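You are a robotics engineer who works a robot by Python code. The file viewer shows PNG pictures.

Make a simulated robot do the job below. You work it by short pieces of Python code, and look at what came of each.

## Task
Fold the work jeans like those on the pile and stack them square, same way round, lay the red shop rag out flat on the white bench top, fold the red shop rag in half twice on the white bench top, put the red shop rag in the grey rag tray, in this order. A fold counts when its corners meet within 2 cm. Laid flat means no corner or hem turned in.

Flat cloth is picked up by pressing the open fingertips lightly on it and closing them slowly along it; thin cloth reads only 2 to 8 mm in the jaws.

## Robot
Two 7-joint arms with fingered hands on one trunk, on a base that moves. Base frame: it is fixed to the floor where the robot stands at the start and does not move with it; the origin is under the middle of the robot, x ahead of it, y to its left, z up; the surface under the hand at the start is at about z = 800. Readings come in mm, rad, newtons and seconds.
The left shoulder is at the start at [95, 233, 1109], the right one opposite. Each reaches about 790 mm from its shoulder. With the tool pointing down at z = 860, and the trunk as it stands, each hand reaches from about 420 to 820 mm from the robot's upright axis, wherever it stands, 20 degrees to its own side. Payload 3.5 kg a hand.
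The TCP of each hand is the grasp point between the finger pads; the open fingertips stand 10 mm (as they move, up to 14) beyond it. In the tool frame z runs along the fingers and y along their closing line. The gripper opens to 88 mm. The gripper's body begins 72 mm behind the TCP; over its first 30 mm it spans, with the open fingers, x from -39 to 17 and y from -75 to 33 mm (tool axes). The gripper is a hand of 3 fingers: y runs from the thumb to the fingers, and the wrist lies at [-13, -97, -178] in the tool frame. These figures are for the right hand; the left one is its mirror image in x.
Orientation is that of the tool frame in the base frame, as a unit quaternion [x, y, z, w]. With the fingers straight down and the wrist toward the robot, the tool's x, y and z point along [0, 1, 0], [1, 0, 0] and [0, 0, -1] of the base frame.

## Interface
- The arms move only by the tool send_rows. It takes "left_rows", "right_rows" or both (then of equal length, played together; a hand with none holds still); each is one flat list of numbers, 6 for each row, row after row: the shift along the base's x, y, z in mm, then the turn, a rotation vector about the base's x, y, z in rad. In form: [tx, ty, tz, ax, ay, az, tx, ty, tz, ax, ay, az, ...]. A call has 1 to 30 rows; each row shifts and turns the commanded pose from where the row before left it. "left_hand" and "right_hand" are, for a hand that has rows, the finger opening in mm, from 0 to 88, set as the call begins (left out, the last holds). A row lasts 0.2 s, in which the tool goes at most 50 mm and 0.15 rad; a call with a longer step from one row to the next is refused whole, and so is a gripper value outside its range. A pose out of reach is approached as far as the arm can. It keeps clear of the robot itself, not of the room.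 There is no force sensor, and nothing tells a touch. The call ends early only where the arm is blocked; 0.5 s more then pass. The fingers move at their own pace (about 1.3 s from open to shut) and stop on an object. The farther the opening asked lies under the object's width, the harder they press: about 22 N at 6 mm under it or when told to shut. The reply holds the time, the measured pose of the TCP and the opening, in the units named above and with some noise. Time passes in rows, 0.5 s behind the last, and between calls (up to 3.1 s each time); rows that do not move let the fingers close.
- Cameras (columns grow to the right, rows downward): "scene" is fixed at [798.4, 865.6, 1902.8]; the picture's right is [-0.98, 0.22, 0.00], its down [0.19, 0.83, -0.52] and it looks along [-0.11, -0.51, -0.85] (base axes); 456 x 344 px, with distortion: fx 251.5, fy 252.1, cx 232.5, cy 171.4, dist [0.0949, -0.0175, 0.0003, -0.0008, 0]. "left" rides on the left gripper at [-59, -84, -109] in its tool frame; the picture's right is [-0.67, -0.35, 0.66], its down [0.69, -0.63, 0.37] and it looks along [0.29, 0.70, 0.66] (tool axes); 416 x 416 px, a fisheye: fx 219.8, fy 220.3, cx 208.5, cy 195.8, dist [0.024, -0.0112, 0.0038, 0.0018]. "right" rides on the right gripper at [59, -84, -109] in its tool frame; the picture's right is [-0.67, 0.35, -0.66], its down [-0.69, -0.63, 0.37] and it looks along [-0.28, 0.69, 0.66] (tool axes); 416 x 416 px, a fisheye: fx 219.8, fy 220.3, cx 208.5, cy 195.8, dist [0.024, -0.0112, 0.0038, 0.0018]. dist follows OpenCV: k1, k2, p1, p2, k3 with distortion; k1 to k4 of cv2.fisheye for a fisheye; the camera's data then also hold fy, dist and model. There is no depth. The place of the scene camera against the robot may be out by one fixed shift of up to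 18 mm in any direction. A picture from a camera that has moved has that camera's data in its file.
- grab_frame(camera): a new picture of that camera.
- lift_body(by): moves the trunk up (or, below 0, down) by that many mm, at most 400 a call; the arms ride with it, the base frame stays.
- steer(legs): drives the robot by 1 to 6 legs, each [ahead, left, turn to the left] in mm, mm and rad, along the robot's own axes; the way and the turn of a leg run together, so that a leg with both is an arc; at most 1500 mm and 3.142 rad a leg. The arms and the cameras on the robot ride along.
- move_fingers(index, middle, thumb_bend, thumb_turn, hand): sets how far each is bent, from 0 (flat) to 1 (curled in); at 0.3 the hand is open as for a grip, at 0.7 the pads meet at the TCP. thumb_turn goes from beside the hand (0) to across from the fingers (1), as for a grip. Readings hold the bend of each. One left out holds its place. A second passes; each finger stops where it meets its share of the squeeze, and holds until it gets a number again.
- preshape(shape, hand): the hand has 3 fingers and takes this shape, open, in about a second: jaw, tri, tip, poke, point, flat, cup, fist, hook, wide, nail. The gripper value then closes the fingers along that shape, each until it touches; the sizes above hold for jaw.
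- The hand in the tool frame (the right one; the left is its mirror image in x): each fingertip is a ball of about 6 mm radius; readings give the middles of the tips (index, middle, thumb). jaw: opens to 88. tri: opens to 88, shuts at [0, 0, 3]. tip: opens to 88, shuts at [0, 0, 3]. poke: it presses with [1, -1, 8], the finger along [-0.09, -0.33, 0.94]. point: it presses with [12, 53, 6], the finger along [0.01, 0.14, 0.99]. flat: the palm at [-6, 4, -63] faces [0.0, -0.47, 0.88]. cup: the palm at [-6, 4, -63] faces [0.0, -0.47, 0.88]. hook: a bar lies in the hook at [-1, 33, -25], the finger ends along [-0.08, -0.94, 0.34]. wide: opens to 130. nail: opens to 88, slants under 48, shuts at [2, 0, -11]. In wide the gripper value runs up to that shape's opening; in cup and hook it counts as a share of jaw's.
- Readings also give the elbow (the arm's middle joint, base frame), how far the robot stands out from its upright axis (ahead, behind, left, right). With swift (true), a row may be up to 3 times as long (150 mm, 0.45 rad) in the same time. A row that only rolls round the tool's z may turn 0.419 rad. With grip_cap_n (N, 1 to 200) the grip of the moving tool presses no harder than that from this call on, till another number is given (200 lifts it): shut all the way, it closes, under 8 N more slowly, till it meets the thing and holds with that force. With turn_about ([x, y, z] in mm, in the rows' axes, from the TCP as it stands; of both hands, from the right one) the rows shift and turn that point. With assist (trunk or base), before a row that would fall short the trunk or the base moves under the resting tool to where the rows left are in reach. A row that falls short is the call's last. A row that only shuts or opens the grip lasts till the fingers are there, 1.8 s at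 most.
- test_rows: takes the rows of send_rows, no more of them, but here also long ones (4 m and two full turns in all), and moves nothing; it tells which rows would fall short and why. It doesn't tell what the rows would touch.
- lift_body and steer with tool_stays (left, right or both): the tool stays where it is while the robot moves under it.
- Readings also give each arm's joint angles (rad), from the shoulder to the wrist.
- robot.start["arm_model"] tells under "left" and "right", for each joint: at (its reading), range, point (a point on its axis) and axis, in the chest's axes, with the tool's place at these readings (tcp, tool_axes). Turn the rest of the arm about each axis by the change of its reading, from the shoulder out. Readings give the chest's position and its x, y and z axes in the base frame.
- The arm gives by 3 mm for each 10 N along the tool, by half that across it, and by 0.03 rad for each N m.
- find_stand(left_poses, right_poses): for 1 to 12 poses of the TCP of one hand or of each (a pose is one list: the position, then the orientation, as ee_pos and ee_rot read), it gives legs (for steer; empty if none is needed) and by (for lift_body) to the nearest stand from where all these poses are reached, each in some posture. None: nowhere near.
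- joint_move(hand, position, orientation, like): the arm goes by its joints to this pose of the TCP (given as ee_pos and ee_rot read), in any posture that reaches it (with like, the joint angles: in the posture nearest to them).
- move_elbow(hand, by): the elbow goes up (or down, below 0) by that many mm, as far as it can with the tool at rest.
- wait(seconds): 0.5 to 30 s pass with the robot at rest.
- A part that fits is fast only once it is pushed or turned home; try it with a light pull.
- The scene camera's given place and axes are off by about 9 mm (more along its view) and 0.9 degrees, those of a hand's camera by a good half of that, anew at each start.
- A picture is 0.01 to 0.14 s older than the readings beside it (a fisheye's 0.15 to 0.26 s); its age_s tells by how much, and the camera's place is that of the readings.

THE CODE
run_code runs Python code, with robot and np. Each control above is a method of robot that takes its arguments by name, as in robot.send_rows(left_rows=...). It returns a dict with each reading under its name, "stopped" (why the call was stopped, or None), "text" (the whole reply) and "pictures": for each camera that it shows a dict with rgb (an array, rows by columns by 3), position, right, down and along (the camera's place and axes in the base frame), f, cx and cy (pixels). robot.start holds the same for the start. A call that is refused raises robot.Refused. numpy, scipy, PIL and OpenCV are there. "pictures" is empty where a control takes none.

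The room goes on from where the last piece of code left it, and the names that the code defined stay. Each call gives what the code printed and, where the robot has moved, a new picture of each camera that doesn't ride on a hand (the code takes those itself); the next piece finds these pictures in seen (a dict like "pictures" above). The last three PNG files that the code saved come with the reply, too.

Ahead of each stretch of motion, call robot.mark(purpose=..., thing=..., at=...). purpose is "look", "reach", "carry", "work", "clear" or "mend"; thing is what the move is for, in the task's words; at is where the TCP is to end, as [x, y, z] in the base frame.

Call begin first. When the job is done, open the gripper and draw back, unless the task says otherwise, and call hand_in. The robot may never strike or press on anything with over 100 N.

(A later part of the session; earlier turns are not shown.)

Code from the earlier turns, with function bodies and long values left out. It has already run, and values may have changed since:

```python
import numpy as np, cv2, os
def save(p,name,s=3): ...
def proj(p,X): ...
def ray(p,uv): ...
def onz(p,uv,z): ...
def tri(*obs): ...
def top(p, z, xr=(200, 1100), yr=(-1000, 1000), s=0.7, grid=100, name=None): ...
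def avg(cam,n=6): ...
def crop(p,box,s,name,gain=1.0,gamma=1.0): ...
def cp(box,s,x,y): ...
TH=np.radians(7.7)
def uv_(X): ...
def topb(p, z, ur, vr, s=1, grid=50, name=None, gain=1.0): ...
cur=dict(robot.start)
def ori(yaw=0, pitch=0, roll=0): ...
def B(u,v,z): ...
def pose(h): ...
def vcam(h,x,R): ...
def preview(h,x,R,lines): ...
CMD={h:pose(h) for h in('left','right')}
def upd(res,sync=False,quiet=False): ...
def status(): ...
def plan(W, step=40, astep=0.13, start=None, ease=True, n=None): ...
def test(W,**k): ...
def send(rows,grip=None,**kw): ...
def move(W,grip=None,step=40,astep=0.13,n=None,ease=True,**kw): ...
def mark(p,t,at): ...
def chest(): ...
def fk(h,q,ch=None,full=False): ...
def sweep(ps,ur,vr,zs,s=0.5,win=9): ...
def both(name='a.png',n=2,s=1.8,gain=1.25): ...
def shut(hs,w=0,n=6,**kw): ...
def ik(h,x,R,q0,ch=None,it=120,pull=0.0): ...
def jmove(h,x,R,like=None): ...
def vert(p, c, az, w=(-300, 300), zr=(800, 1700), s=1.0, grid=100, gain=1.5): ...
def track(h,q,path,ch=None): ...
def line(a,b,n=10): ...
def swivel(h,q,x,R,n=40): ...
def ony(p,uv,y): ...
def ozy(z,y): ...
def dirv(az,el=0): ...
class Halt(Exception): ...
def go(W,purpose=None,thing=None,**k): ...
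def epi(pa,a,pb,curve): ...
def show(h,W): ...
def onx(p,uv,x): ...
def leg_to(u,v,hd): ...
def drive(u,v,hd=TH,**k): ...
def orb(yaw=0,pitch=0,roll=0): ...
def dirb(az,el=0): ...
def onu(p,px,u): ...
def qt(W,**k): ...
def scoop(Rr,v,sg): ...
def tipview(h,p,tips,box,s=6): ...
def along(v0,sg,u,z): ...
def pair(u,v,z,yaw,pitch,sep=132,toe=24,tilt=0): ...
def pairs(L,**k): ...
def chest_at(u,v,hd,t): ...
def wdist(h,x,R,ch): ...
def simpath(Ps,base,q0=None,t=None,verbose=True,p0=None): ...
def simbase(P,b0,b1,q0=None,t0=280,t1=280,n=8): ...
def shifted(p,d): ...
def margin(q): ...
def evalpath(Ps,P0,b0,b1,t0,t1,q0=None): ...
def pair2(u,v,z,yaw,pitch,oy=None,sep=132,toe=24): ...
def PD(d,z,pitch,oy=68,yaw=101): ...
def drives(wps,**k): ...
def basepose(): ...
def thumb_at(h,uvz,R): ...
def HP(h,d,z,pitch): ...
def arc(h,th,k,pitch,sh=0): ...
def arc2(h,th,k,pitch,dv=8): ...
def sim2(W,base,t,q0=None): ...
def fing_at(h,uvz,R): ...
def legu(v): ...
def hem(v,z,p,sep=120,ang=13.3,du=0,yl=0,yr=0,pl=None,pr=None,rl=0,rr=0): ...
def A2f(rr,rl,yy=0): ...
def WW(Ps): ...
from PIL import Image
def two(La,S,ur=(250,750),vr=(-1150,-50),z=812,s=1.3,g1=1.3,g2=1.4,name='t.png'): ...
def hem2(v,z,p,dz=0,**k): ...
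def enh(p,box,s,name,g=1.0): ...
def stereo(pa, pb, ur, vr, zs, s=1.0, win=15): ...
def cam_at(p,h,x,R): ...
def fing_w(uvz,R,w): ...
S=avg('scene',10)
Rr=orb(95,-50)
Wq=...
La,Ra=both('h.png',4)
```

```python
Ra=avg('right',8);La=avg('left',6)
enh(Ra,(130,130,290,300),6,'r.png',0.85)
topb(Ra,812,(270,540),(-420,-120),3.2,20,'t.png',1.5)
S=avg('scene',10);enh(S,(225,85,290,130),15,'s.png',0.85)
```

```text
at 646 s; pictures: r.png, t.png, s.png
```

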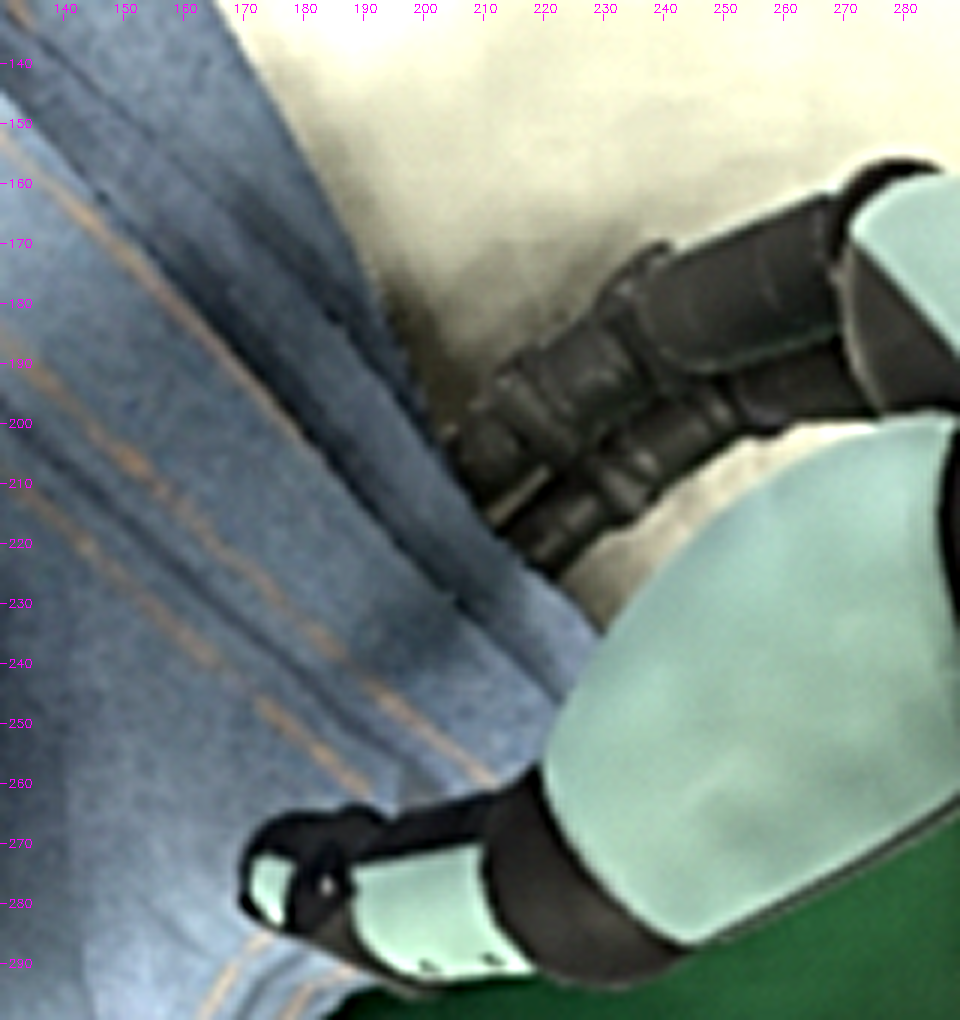

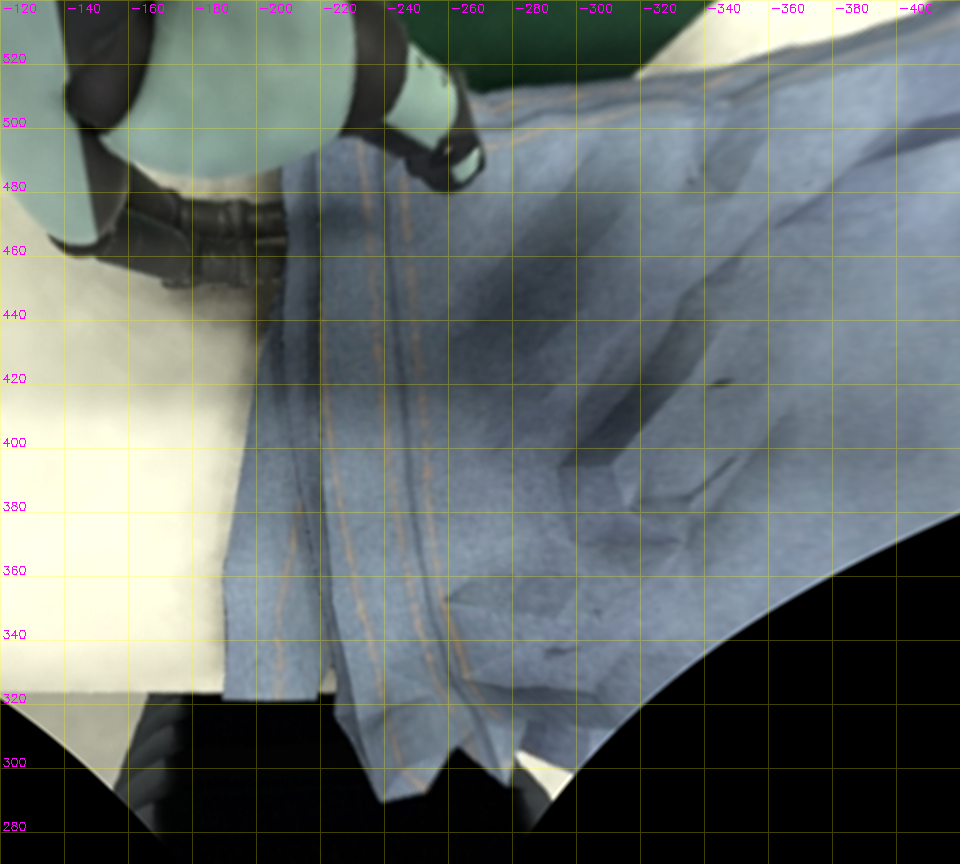

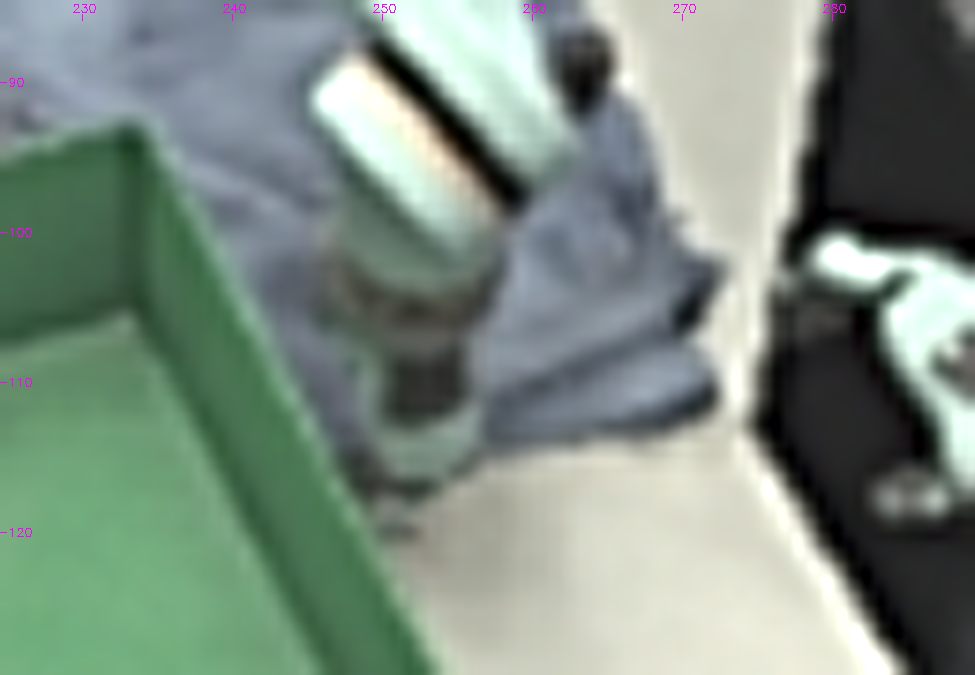

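```python
La=avg('left',10)
enh(La,(235,125,325,265),8,'l.png',0.85)
Lprev=cam_at(La,'left',B(337.2,-65.3,973.8),orb(-77.1,15))
print(uv_(La['position']),uv_(Lprev['position']))
```

```text
[238.5  19.9 933.8] [ 254.2   27.2 1058.3]
at 646 s; pictures: l.png
```

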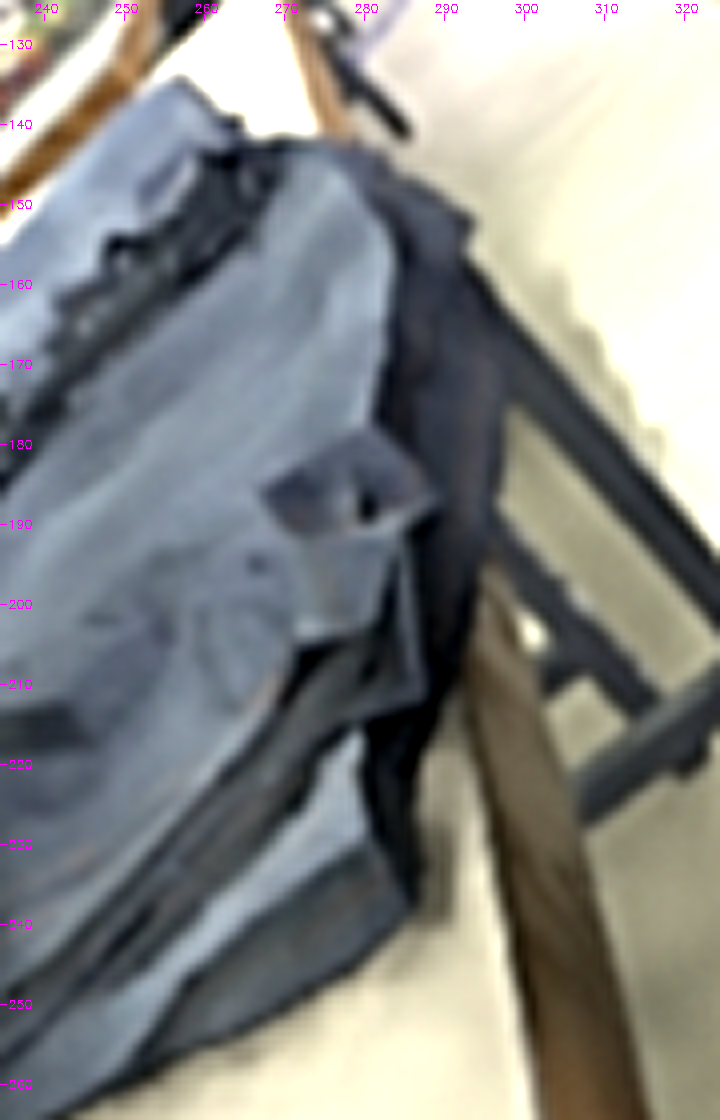

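```python
go({'right':[(fing_w((464,-178,807.5),Rr,44),Rr),(fing_w((463,-165,815),Rr,44),Rr)],'left':[(B(335,-85,885),orb(-70,25)),(B(345,-80,880),orb(-64,18))]},'mend','work jeans',step=14)
La,Ra=both('h.png',8)
enh(La,(150,130,330,330),5,'l.png',0.85)
topb(Ra,812,(270,540),(-420,-120),3.2,20,'t.png',1.5);
```

```text
at 647 s; pictures: scene, h.png, l.png, t.png
```

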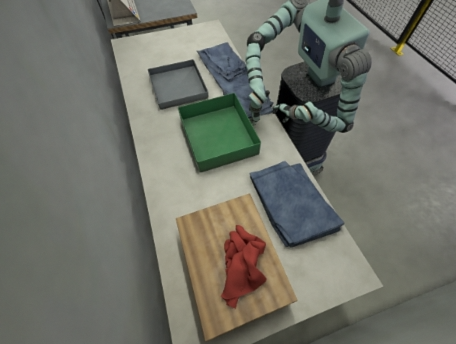

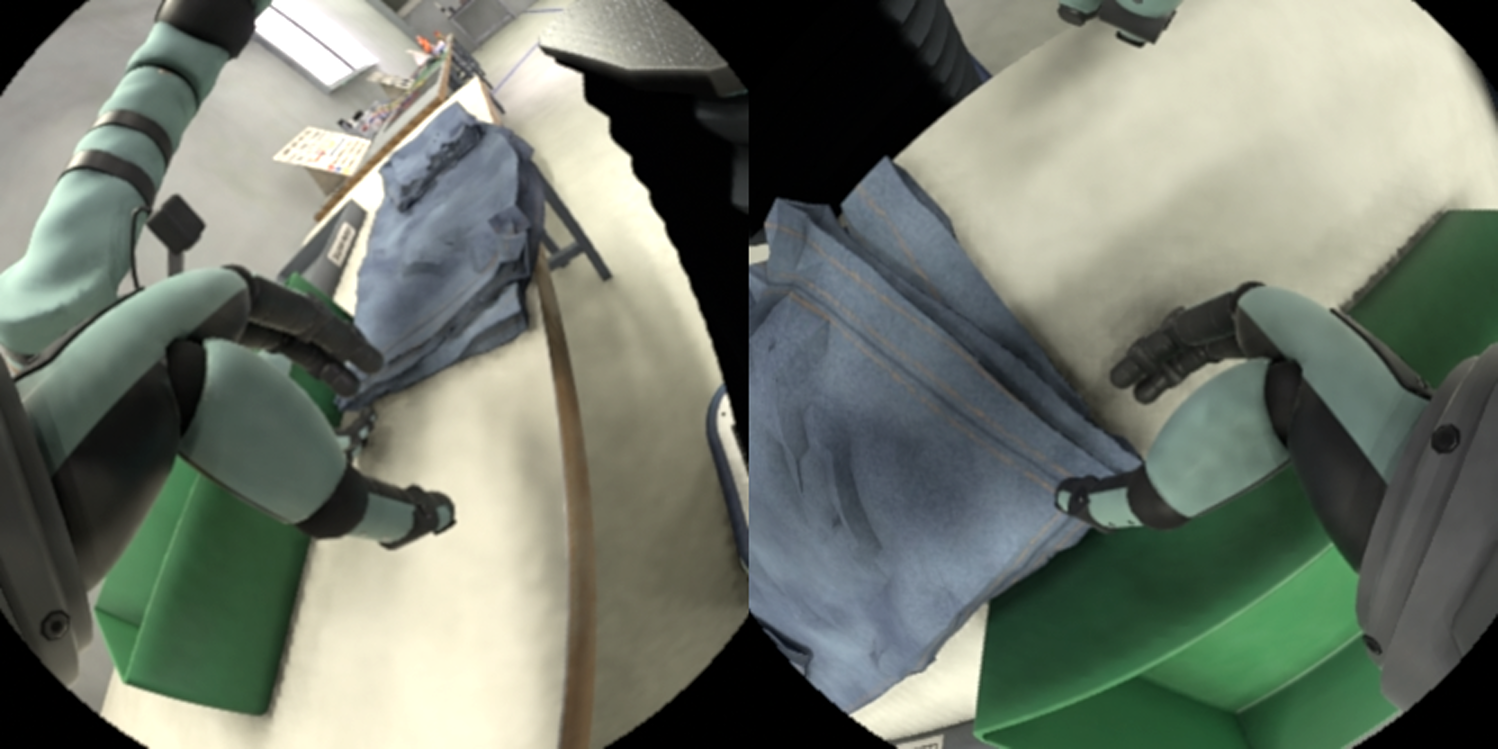

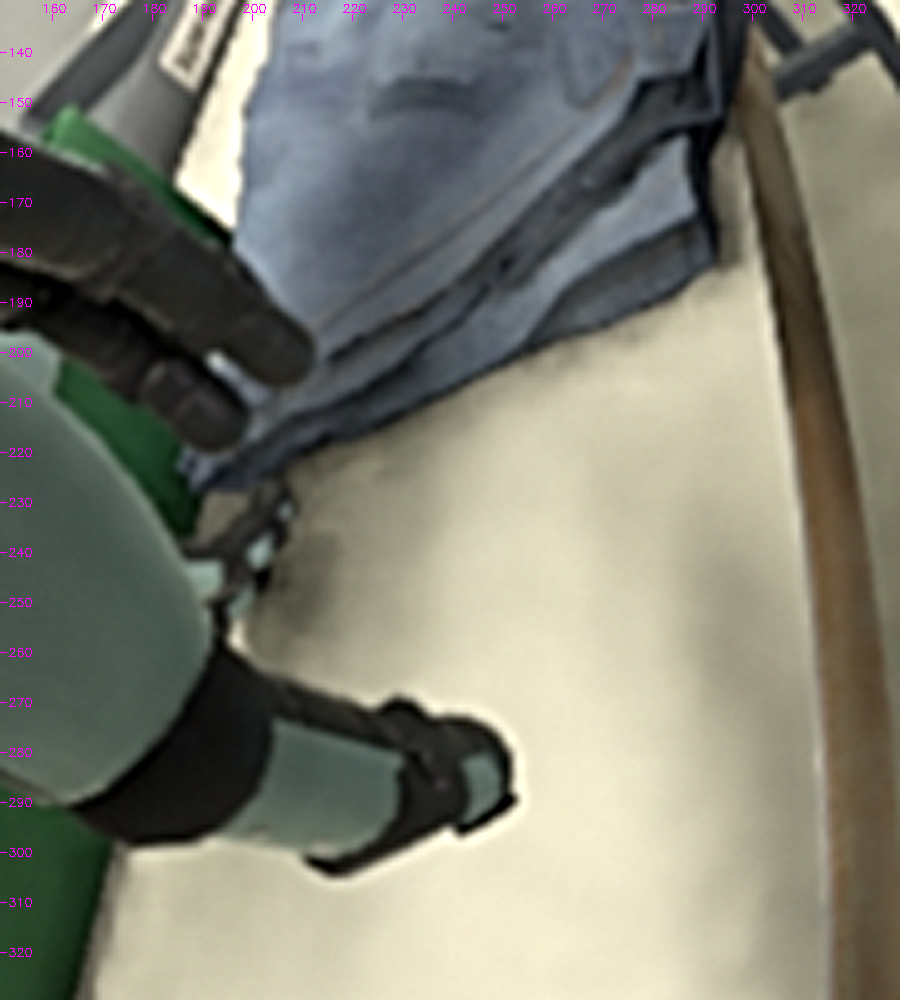

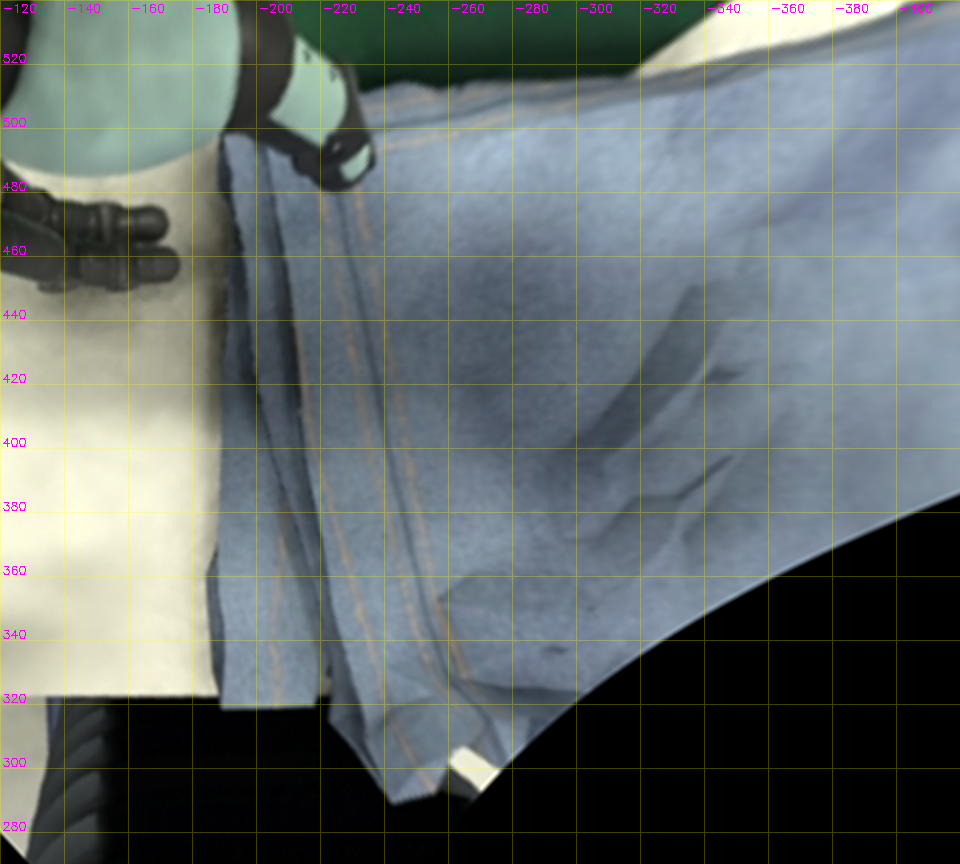

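```python
def vplane(p,v,ur,zr,s=6,g=1.8):
    us=np.arange(ur[1],ur[0],-1/s);zs=np.arange(zr[1],zr[0],-1/s);U,Z=np.meshgrid(us,zs)
    c,sn=np.cos(TH),np.sin(TH);Wd=np.dstack([U*c-v*sn,U*sn+v*c,Z])
    uv=proj(p,Wd).astype(np.float32);im=cv2.remap(np.clip(np.asarray(p['rgb'])*g,0,255).astype(np.uint8),uv[...,0],uv[...,1],cv2.INTER_CUBIC)
    for z in range(zr[0],zr[1],10):
        r=int((zr[1]-z)*s);cv2.line(im,(0,r),(im.shape[1],r),(255,255,0),1) if z%20==0 else None;cv2.putText(im,str(z),(2,r+4),0,0.4,(255,0,255),1)
    for u in range(ur[0],ur[1],20):
        cc=int((ur[1]-u)*s);cv2.line(im,(cc,0),(cc,10),(255,0,255),1);cv2.putText(im,str(u),(cc+2,20),0,0.4,(255,0,255),1)
    return im
La=avg('left',12)
Image.fromarray(vplane(La,-189,(290,520),(780,860))).save('t.png')
print([uv_(pose('right')[0]+pose('right')[1].apply(f)).round() for f in cur['right_fingertips']],[proj(La,pose('right')[0]+pose('right')[1].apply(f)).round(1) for f in cur['right_fingertips']])
```

```text
[array([ 457., -167.,  815.]), array([ 471., -166.,  814.]), array([ 466., -204.,  858.])] [array([203.5, 227.4]), array([197.3, 231. ]), array([182.7, 193.2])]
at 647 s; pictures: t.png
```

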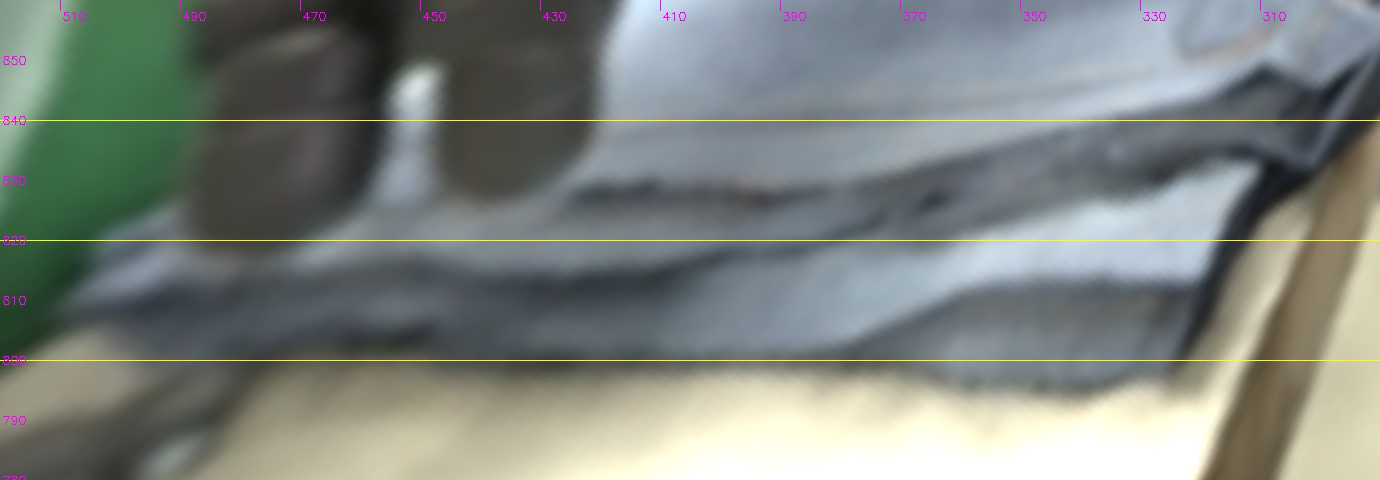

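```python
Rl=orb(-84,46)
def thumb_w(uvz,R,w): return B(*uvz)-R.apply([0,-(w/2+7),3])
Wq={'left':[(thumb_w((340,-140,830),Rl,50),Rl),(thumb_w((341,-170,811),Rl,50),Rl),(thumb_w((343,-205,809),Rl,50),Rl)]}
print(qt(Wq,step=14))
go(Wq,'reach','work jeans',grip={'left':50},step=14)
La,Ra=both('h.png',5)
topb(Ra,815,(270,540),(-420,-120),3.2,20,'t.png',1.5);
```

```text
every row is in reach
at 650 s; pictures: scene, h.png, t.png
```

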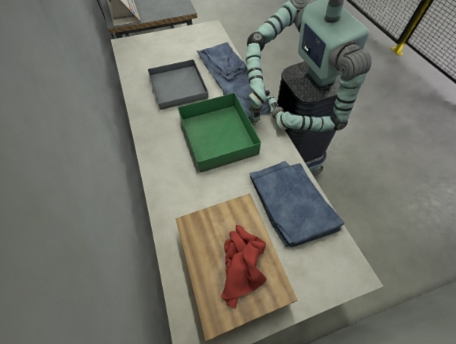

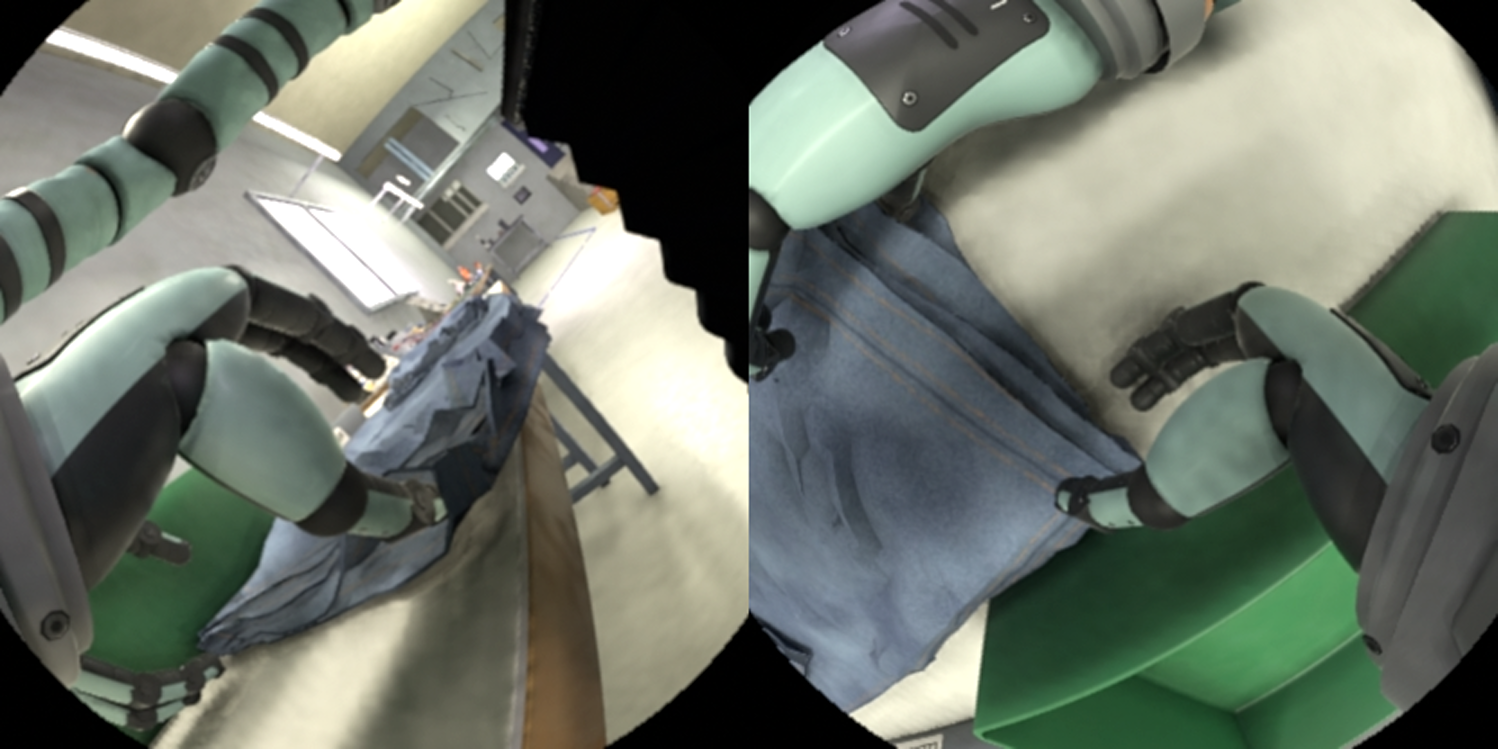

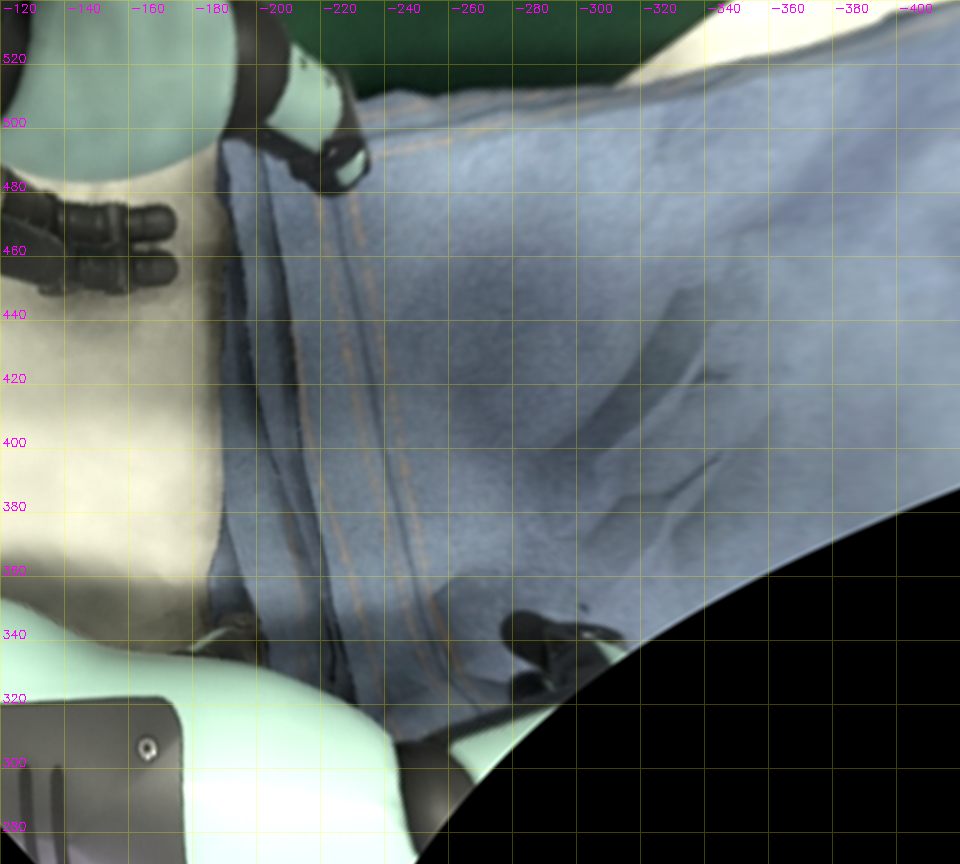

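```python
go({'left':[(thumb_w((342,-230,809),Rl,50),Rl)]},'work','work jeans',step=9)
La,Ra=both('h.png',5)
topb(Ra,815,(270,540),(-420,-120),3.2,20,'t.png',1.5);enh(La,(150,150,330,340),5,'l.png',0.85)
```

```text
at 651 s; pictures: scene, h.png, t.png, l.png
```

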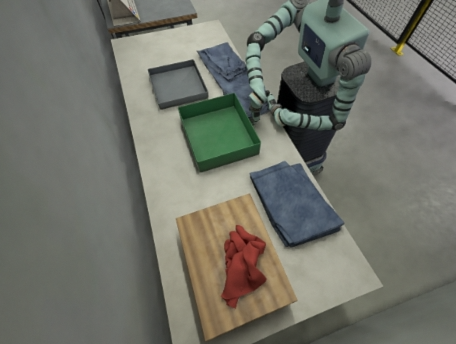

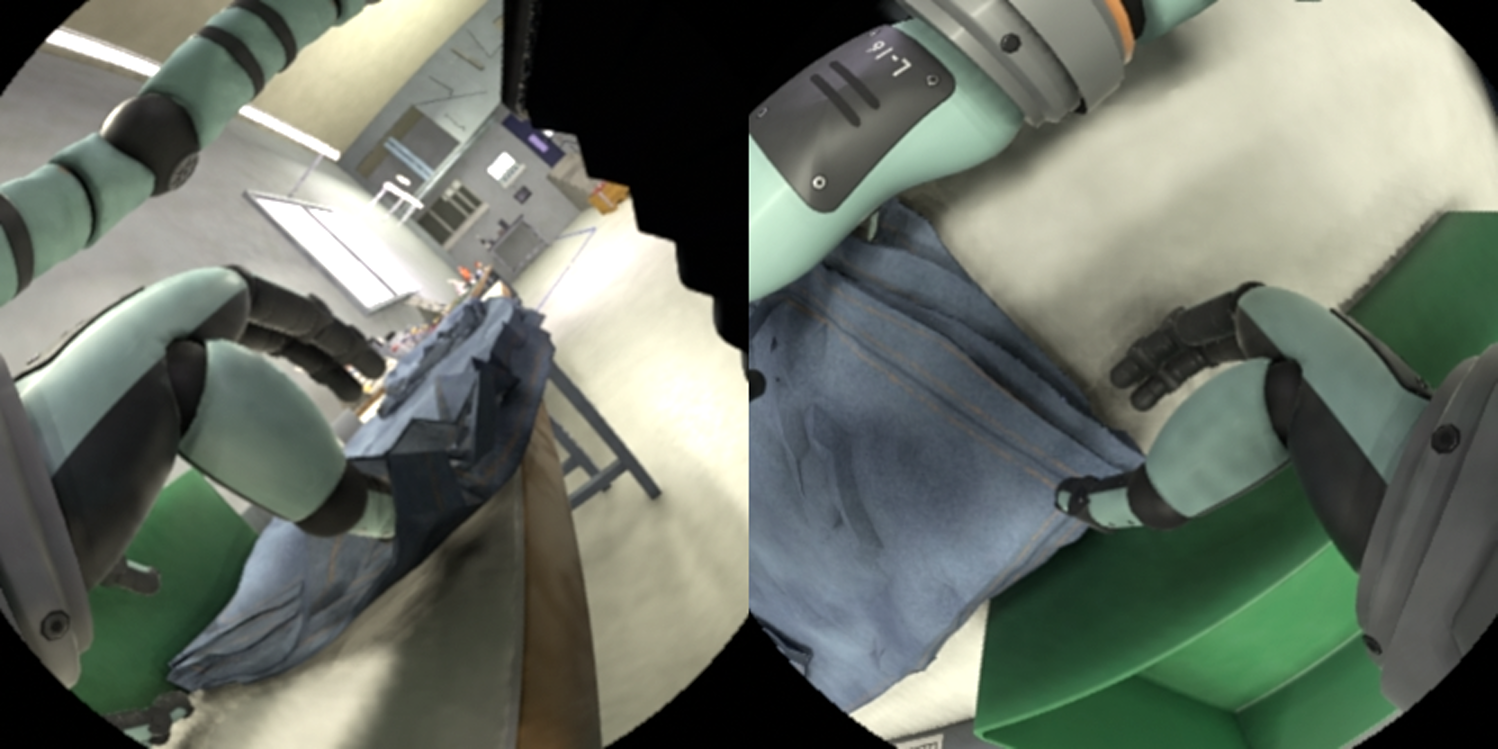

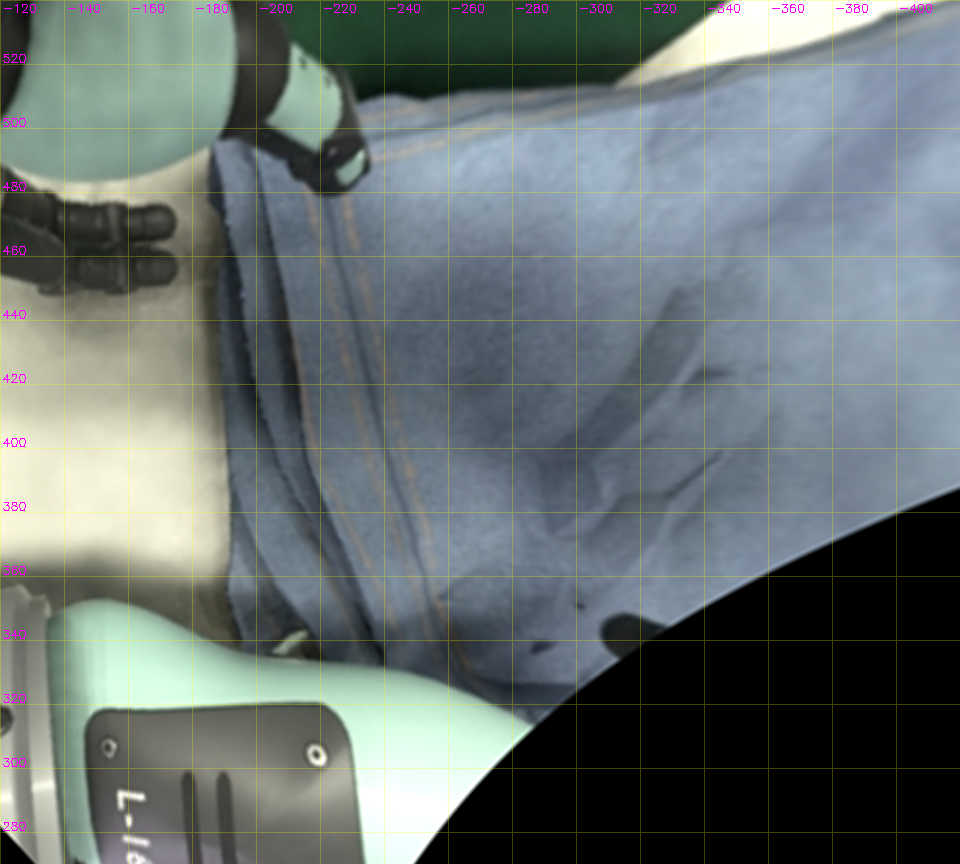

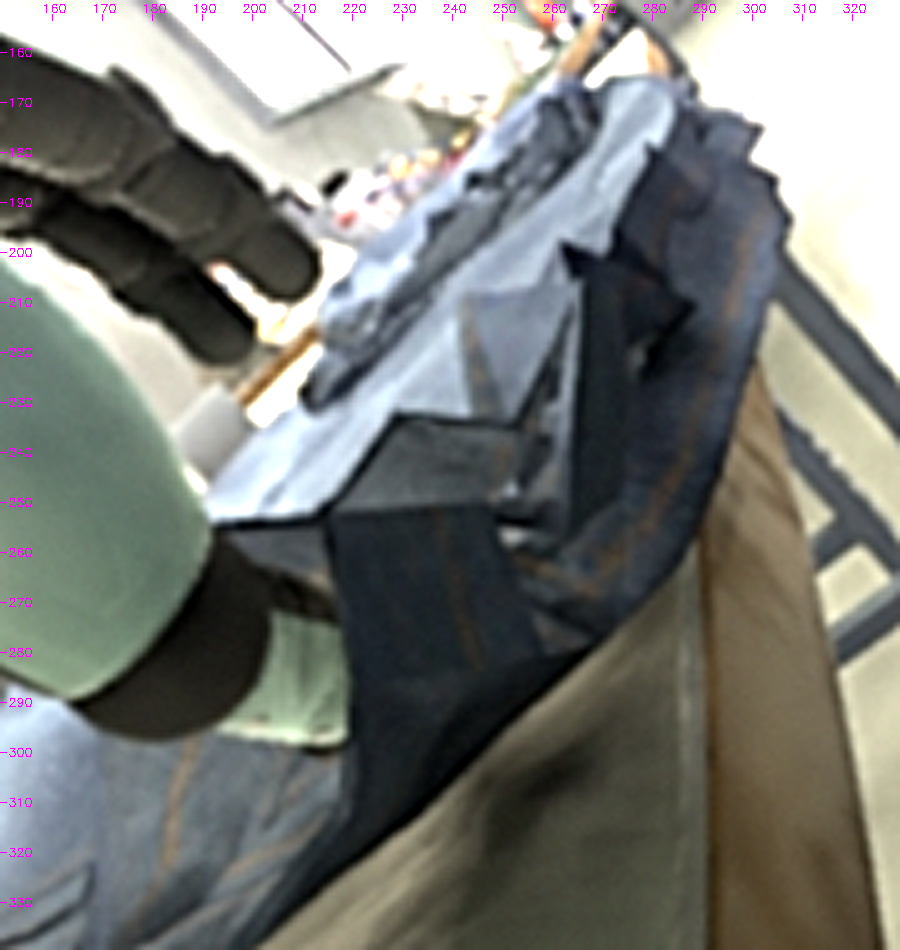

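```python
go({'left':[(thumb_w((340,-248,809),Rl,50),Rl)]},'work','work jeans',step=9)
La,Ra=both('h.png',5)
topb(Ra,820,(270,540),(-420,-120),3.2,20,'t.png',1.5);enh(La,(150,150,330,340),5,'l.png',0.85)
```

```text
at 652 s; pictures: scene, h.png, t.png, l.png
```

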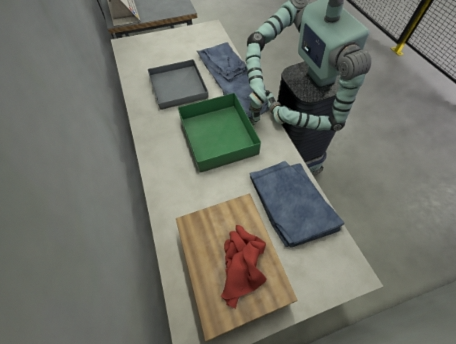

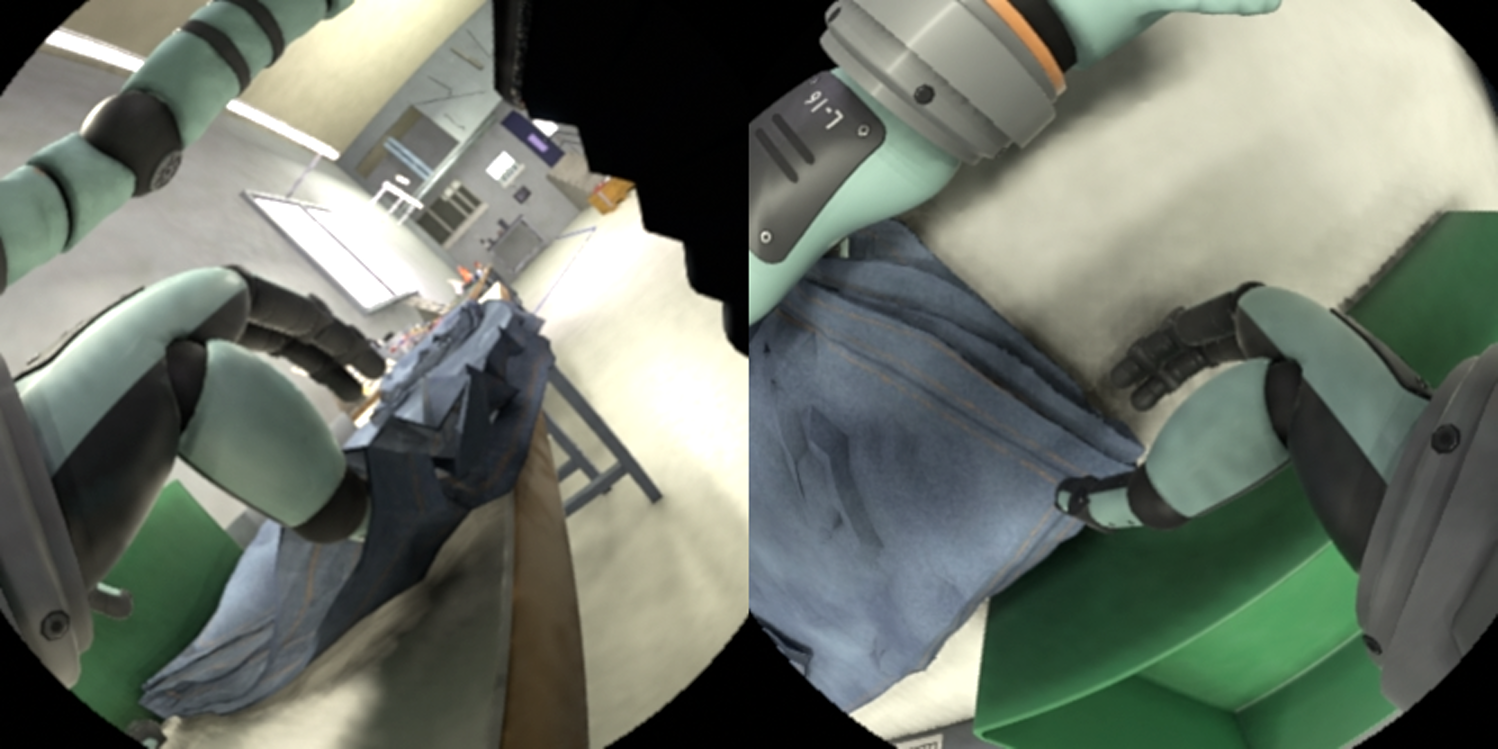

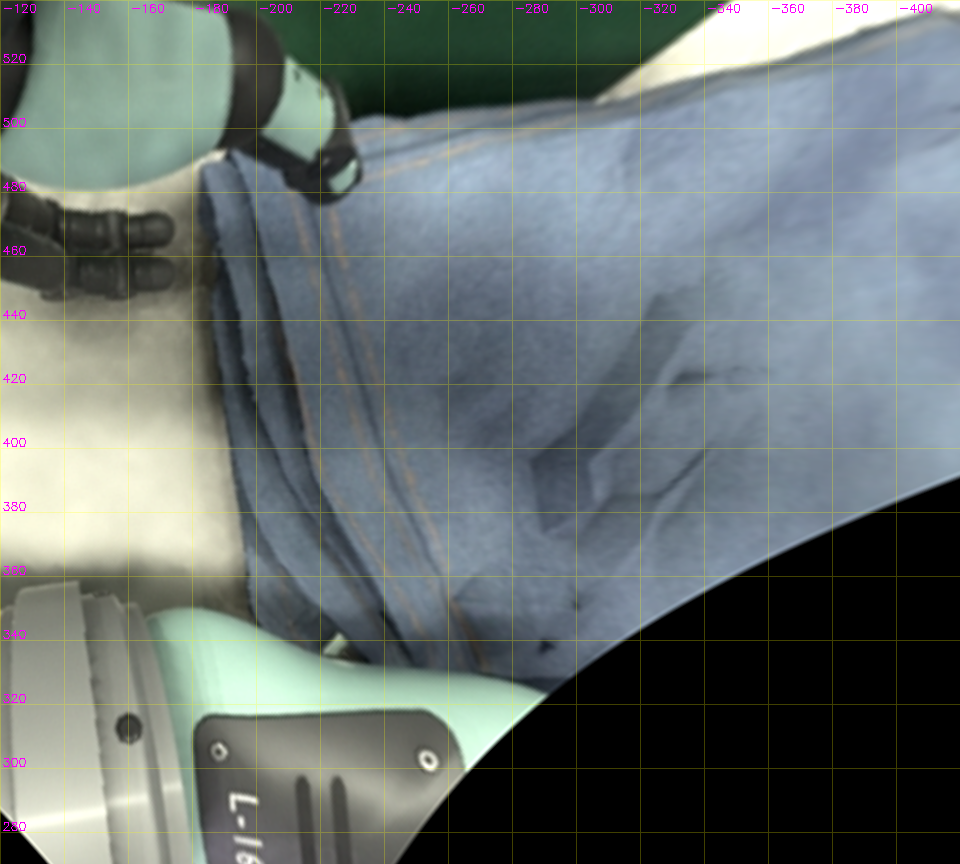

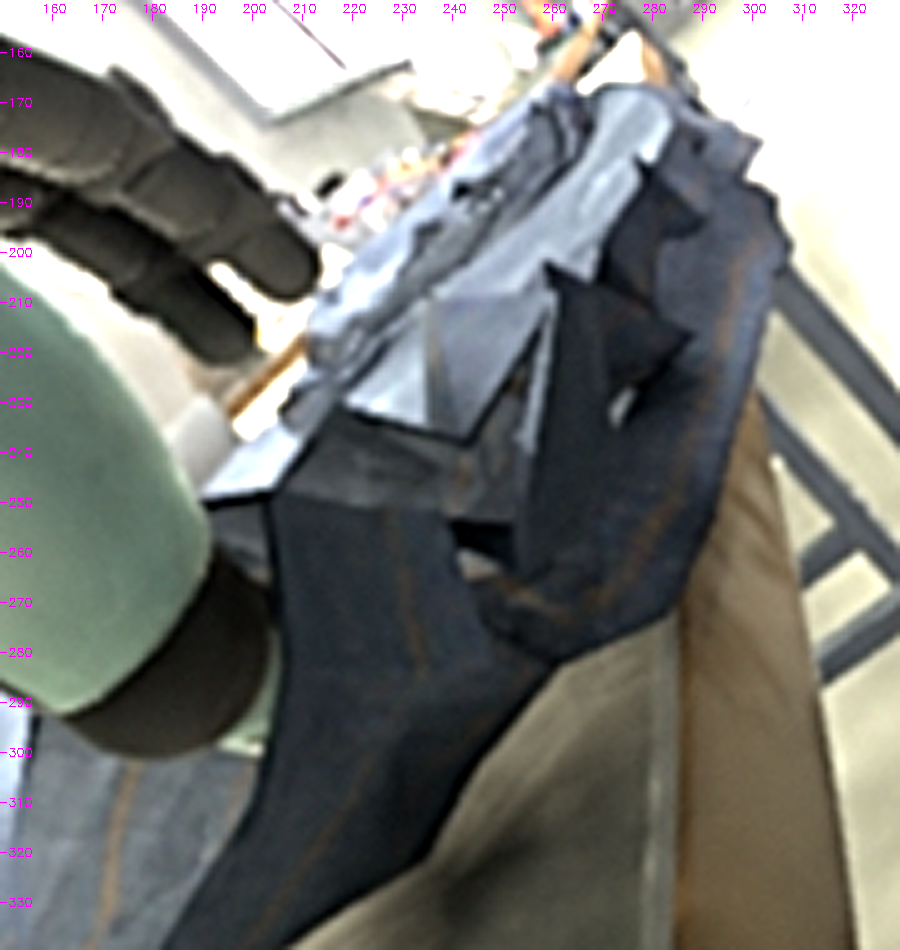

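```python
send({'left':np.zeros((8,6))},grip={'left':0},grip_cap_n=14)
x=uv_(CMD['left'][0]);print(x,cur['left_gripper_width'])
go({'left':[(B(338,-250,865),Rl),(B(345,-248,895),orb(-84,42))]},'work','work jeans',step=14,grip_cap_n=14)
La,Ra=both('h.png',5)
topb(Ra,820,(270,540),(-420,-120),3.2,20,'t.png',1.5);S=avg('scene',8);enh(S,(225,85,290,130),15,'s.png',0.85)
```

```text
[ 342.1 -268.   834.1] 0.0
at 657 s; pictures: scene, h.png, t.png, s.png
```

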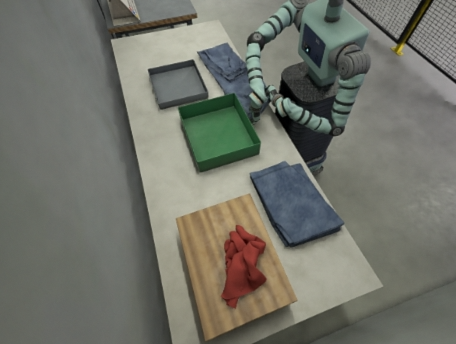

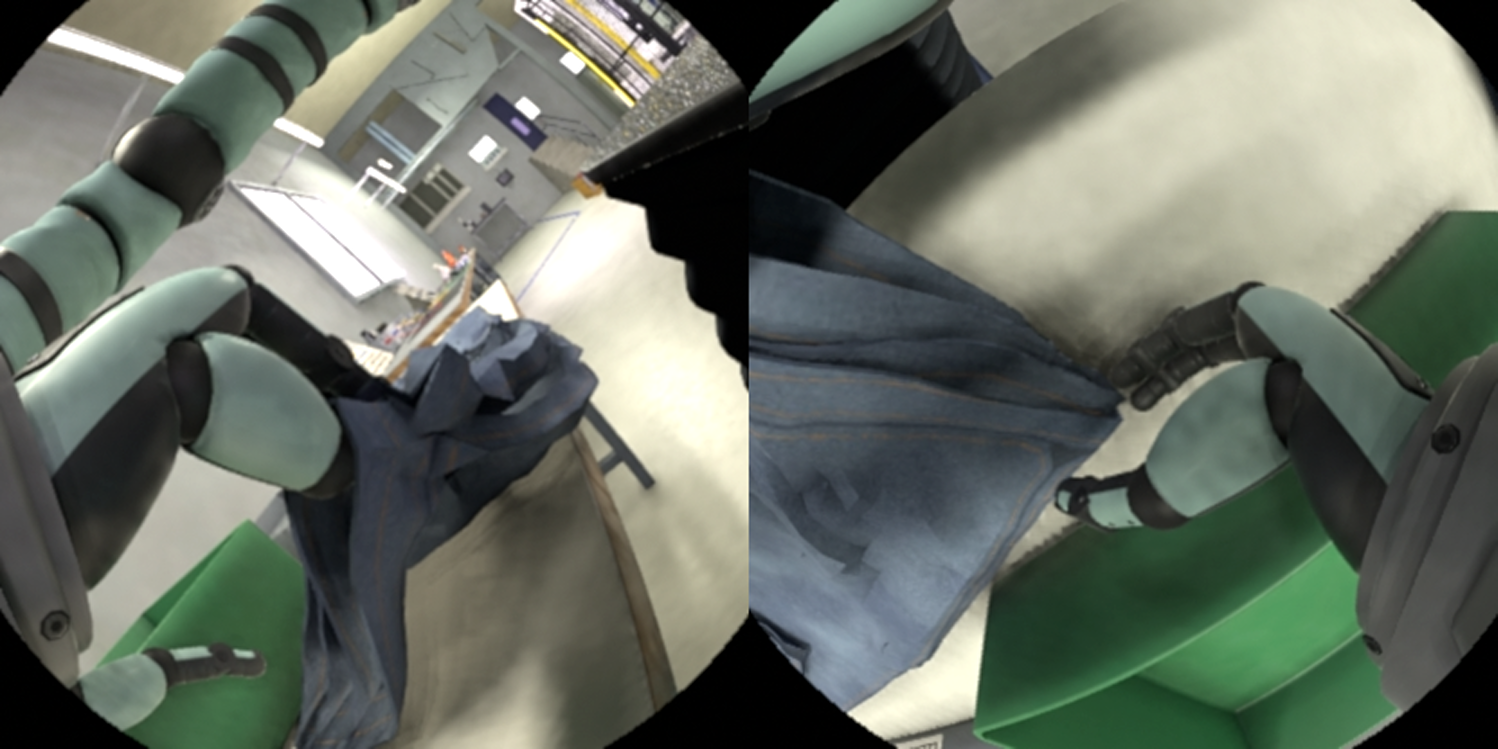

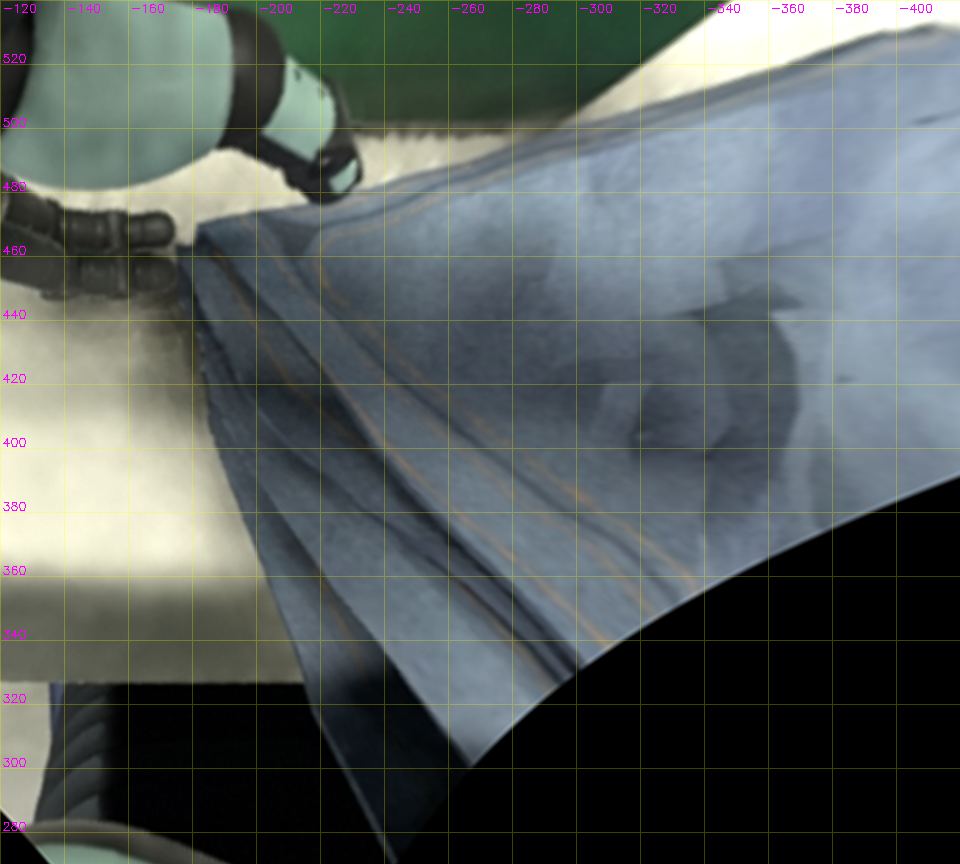

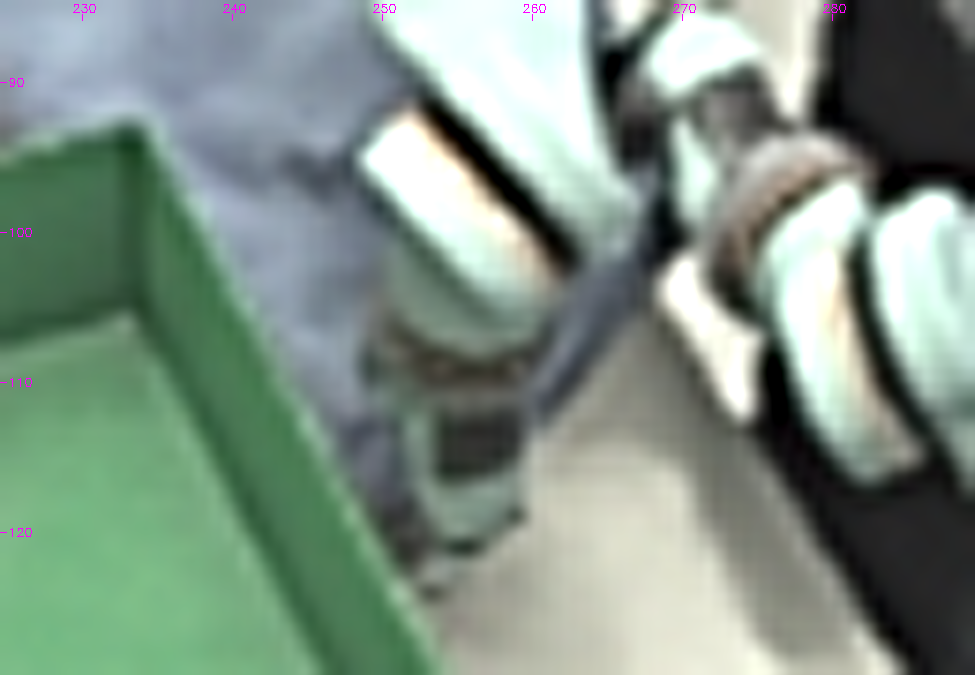

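```python
La=avg('left',8);Ra=avg('right',6)
im=np.clip(np.asarray(La['rgb'])*1.8,0,255).astype(np.uint8);s=4;box=(120,200,300,416)
im=cv2.resize(im[box[1]:box[3],box[0]:box[2]],None,fx=s,fy=s,interpolation=cv2.INTER_CUBIC)
cols=[(255,0,0),(0,255,0),(255,255,0),(255,0,255),(0,255,255)]
for c,(u,v) in zip(cols,[(460,-176),(435,-181),(410,-185),(385,-194),(360,-203)]):
    px=proj(Ra,B(u,v,820))
    for z in range(800,871,10):
        X=onz(Ra,px,z);q=(proj(La,X)+[2.5,3]-box[:2]+0.5)*s
        cv2.circle(im,tuple(int(a) for a in q),3 if z%20 else 5,c,-1)
    print(c,[uv_(onz(Ra,px,z)).round().tolist() for z in(800,820,840)])
Image.fromarray(im).save('l.png')
```

```text
(255, 0, 0) [[468.0, -178.0, 800.0], [460.0, -176.0, 820.0], [452.0, -174.0, 840.0]]
(0, 255, 0) [[439.0, -184.0, 800.0], [435.0, -181.0, 820.0], [431.0, -178.0, 840.0]]
(255, 255, 0) [[411.0, -189.0, 800.0], [410.0, -185.0, 820.0], [409.0, -181.0, 840.0]]
(255, 0, 255) [[383.0, -199.0, 800.0], [385.0, -194.0, 820.0], [387.0, -189.0, 840.0]]
(0, 255, 255) [[355.0, -209.0, 800.0], [360.0, -203.0, 820.0], [365.0, -197.0, 840.0]]
at 657 s; pictures: l.png
```

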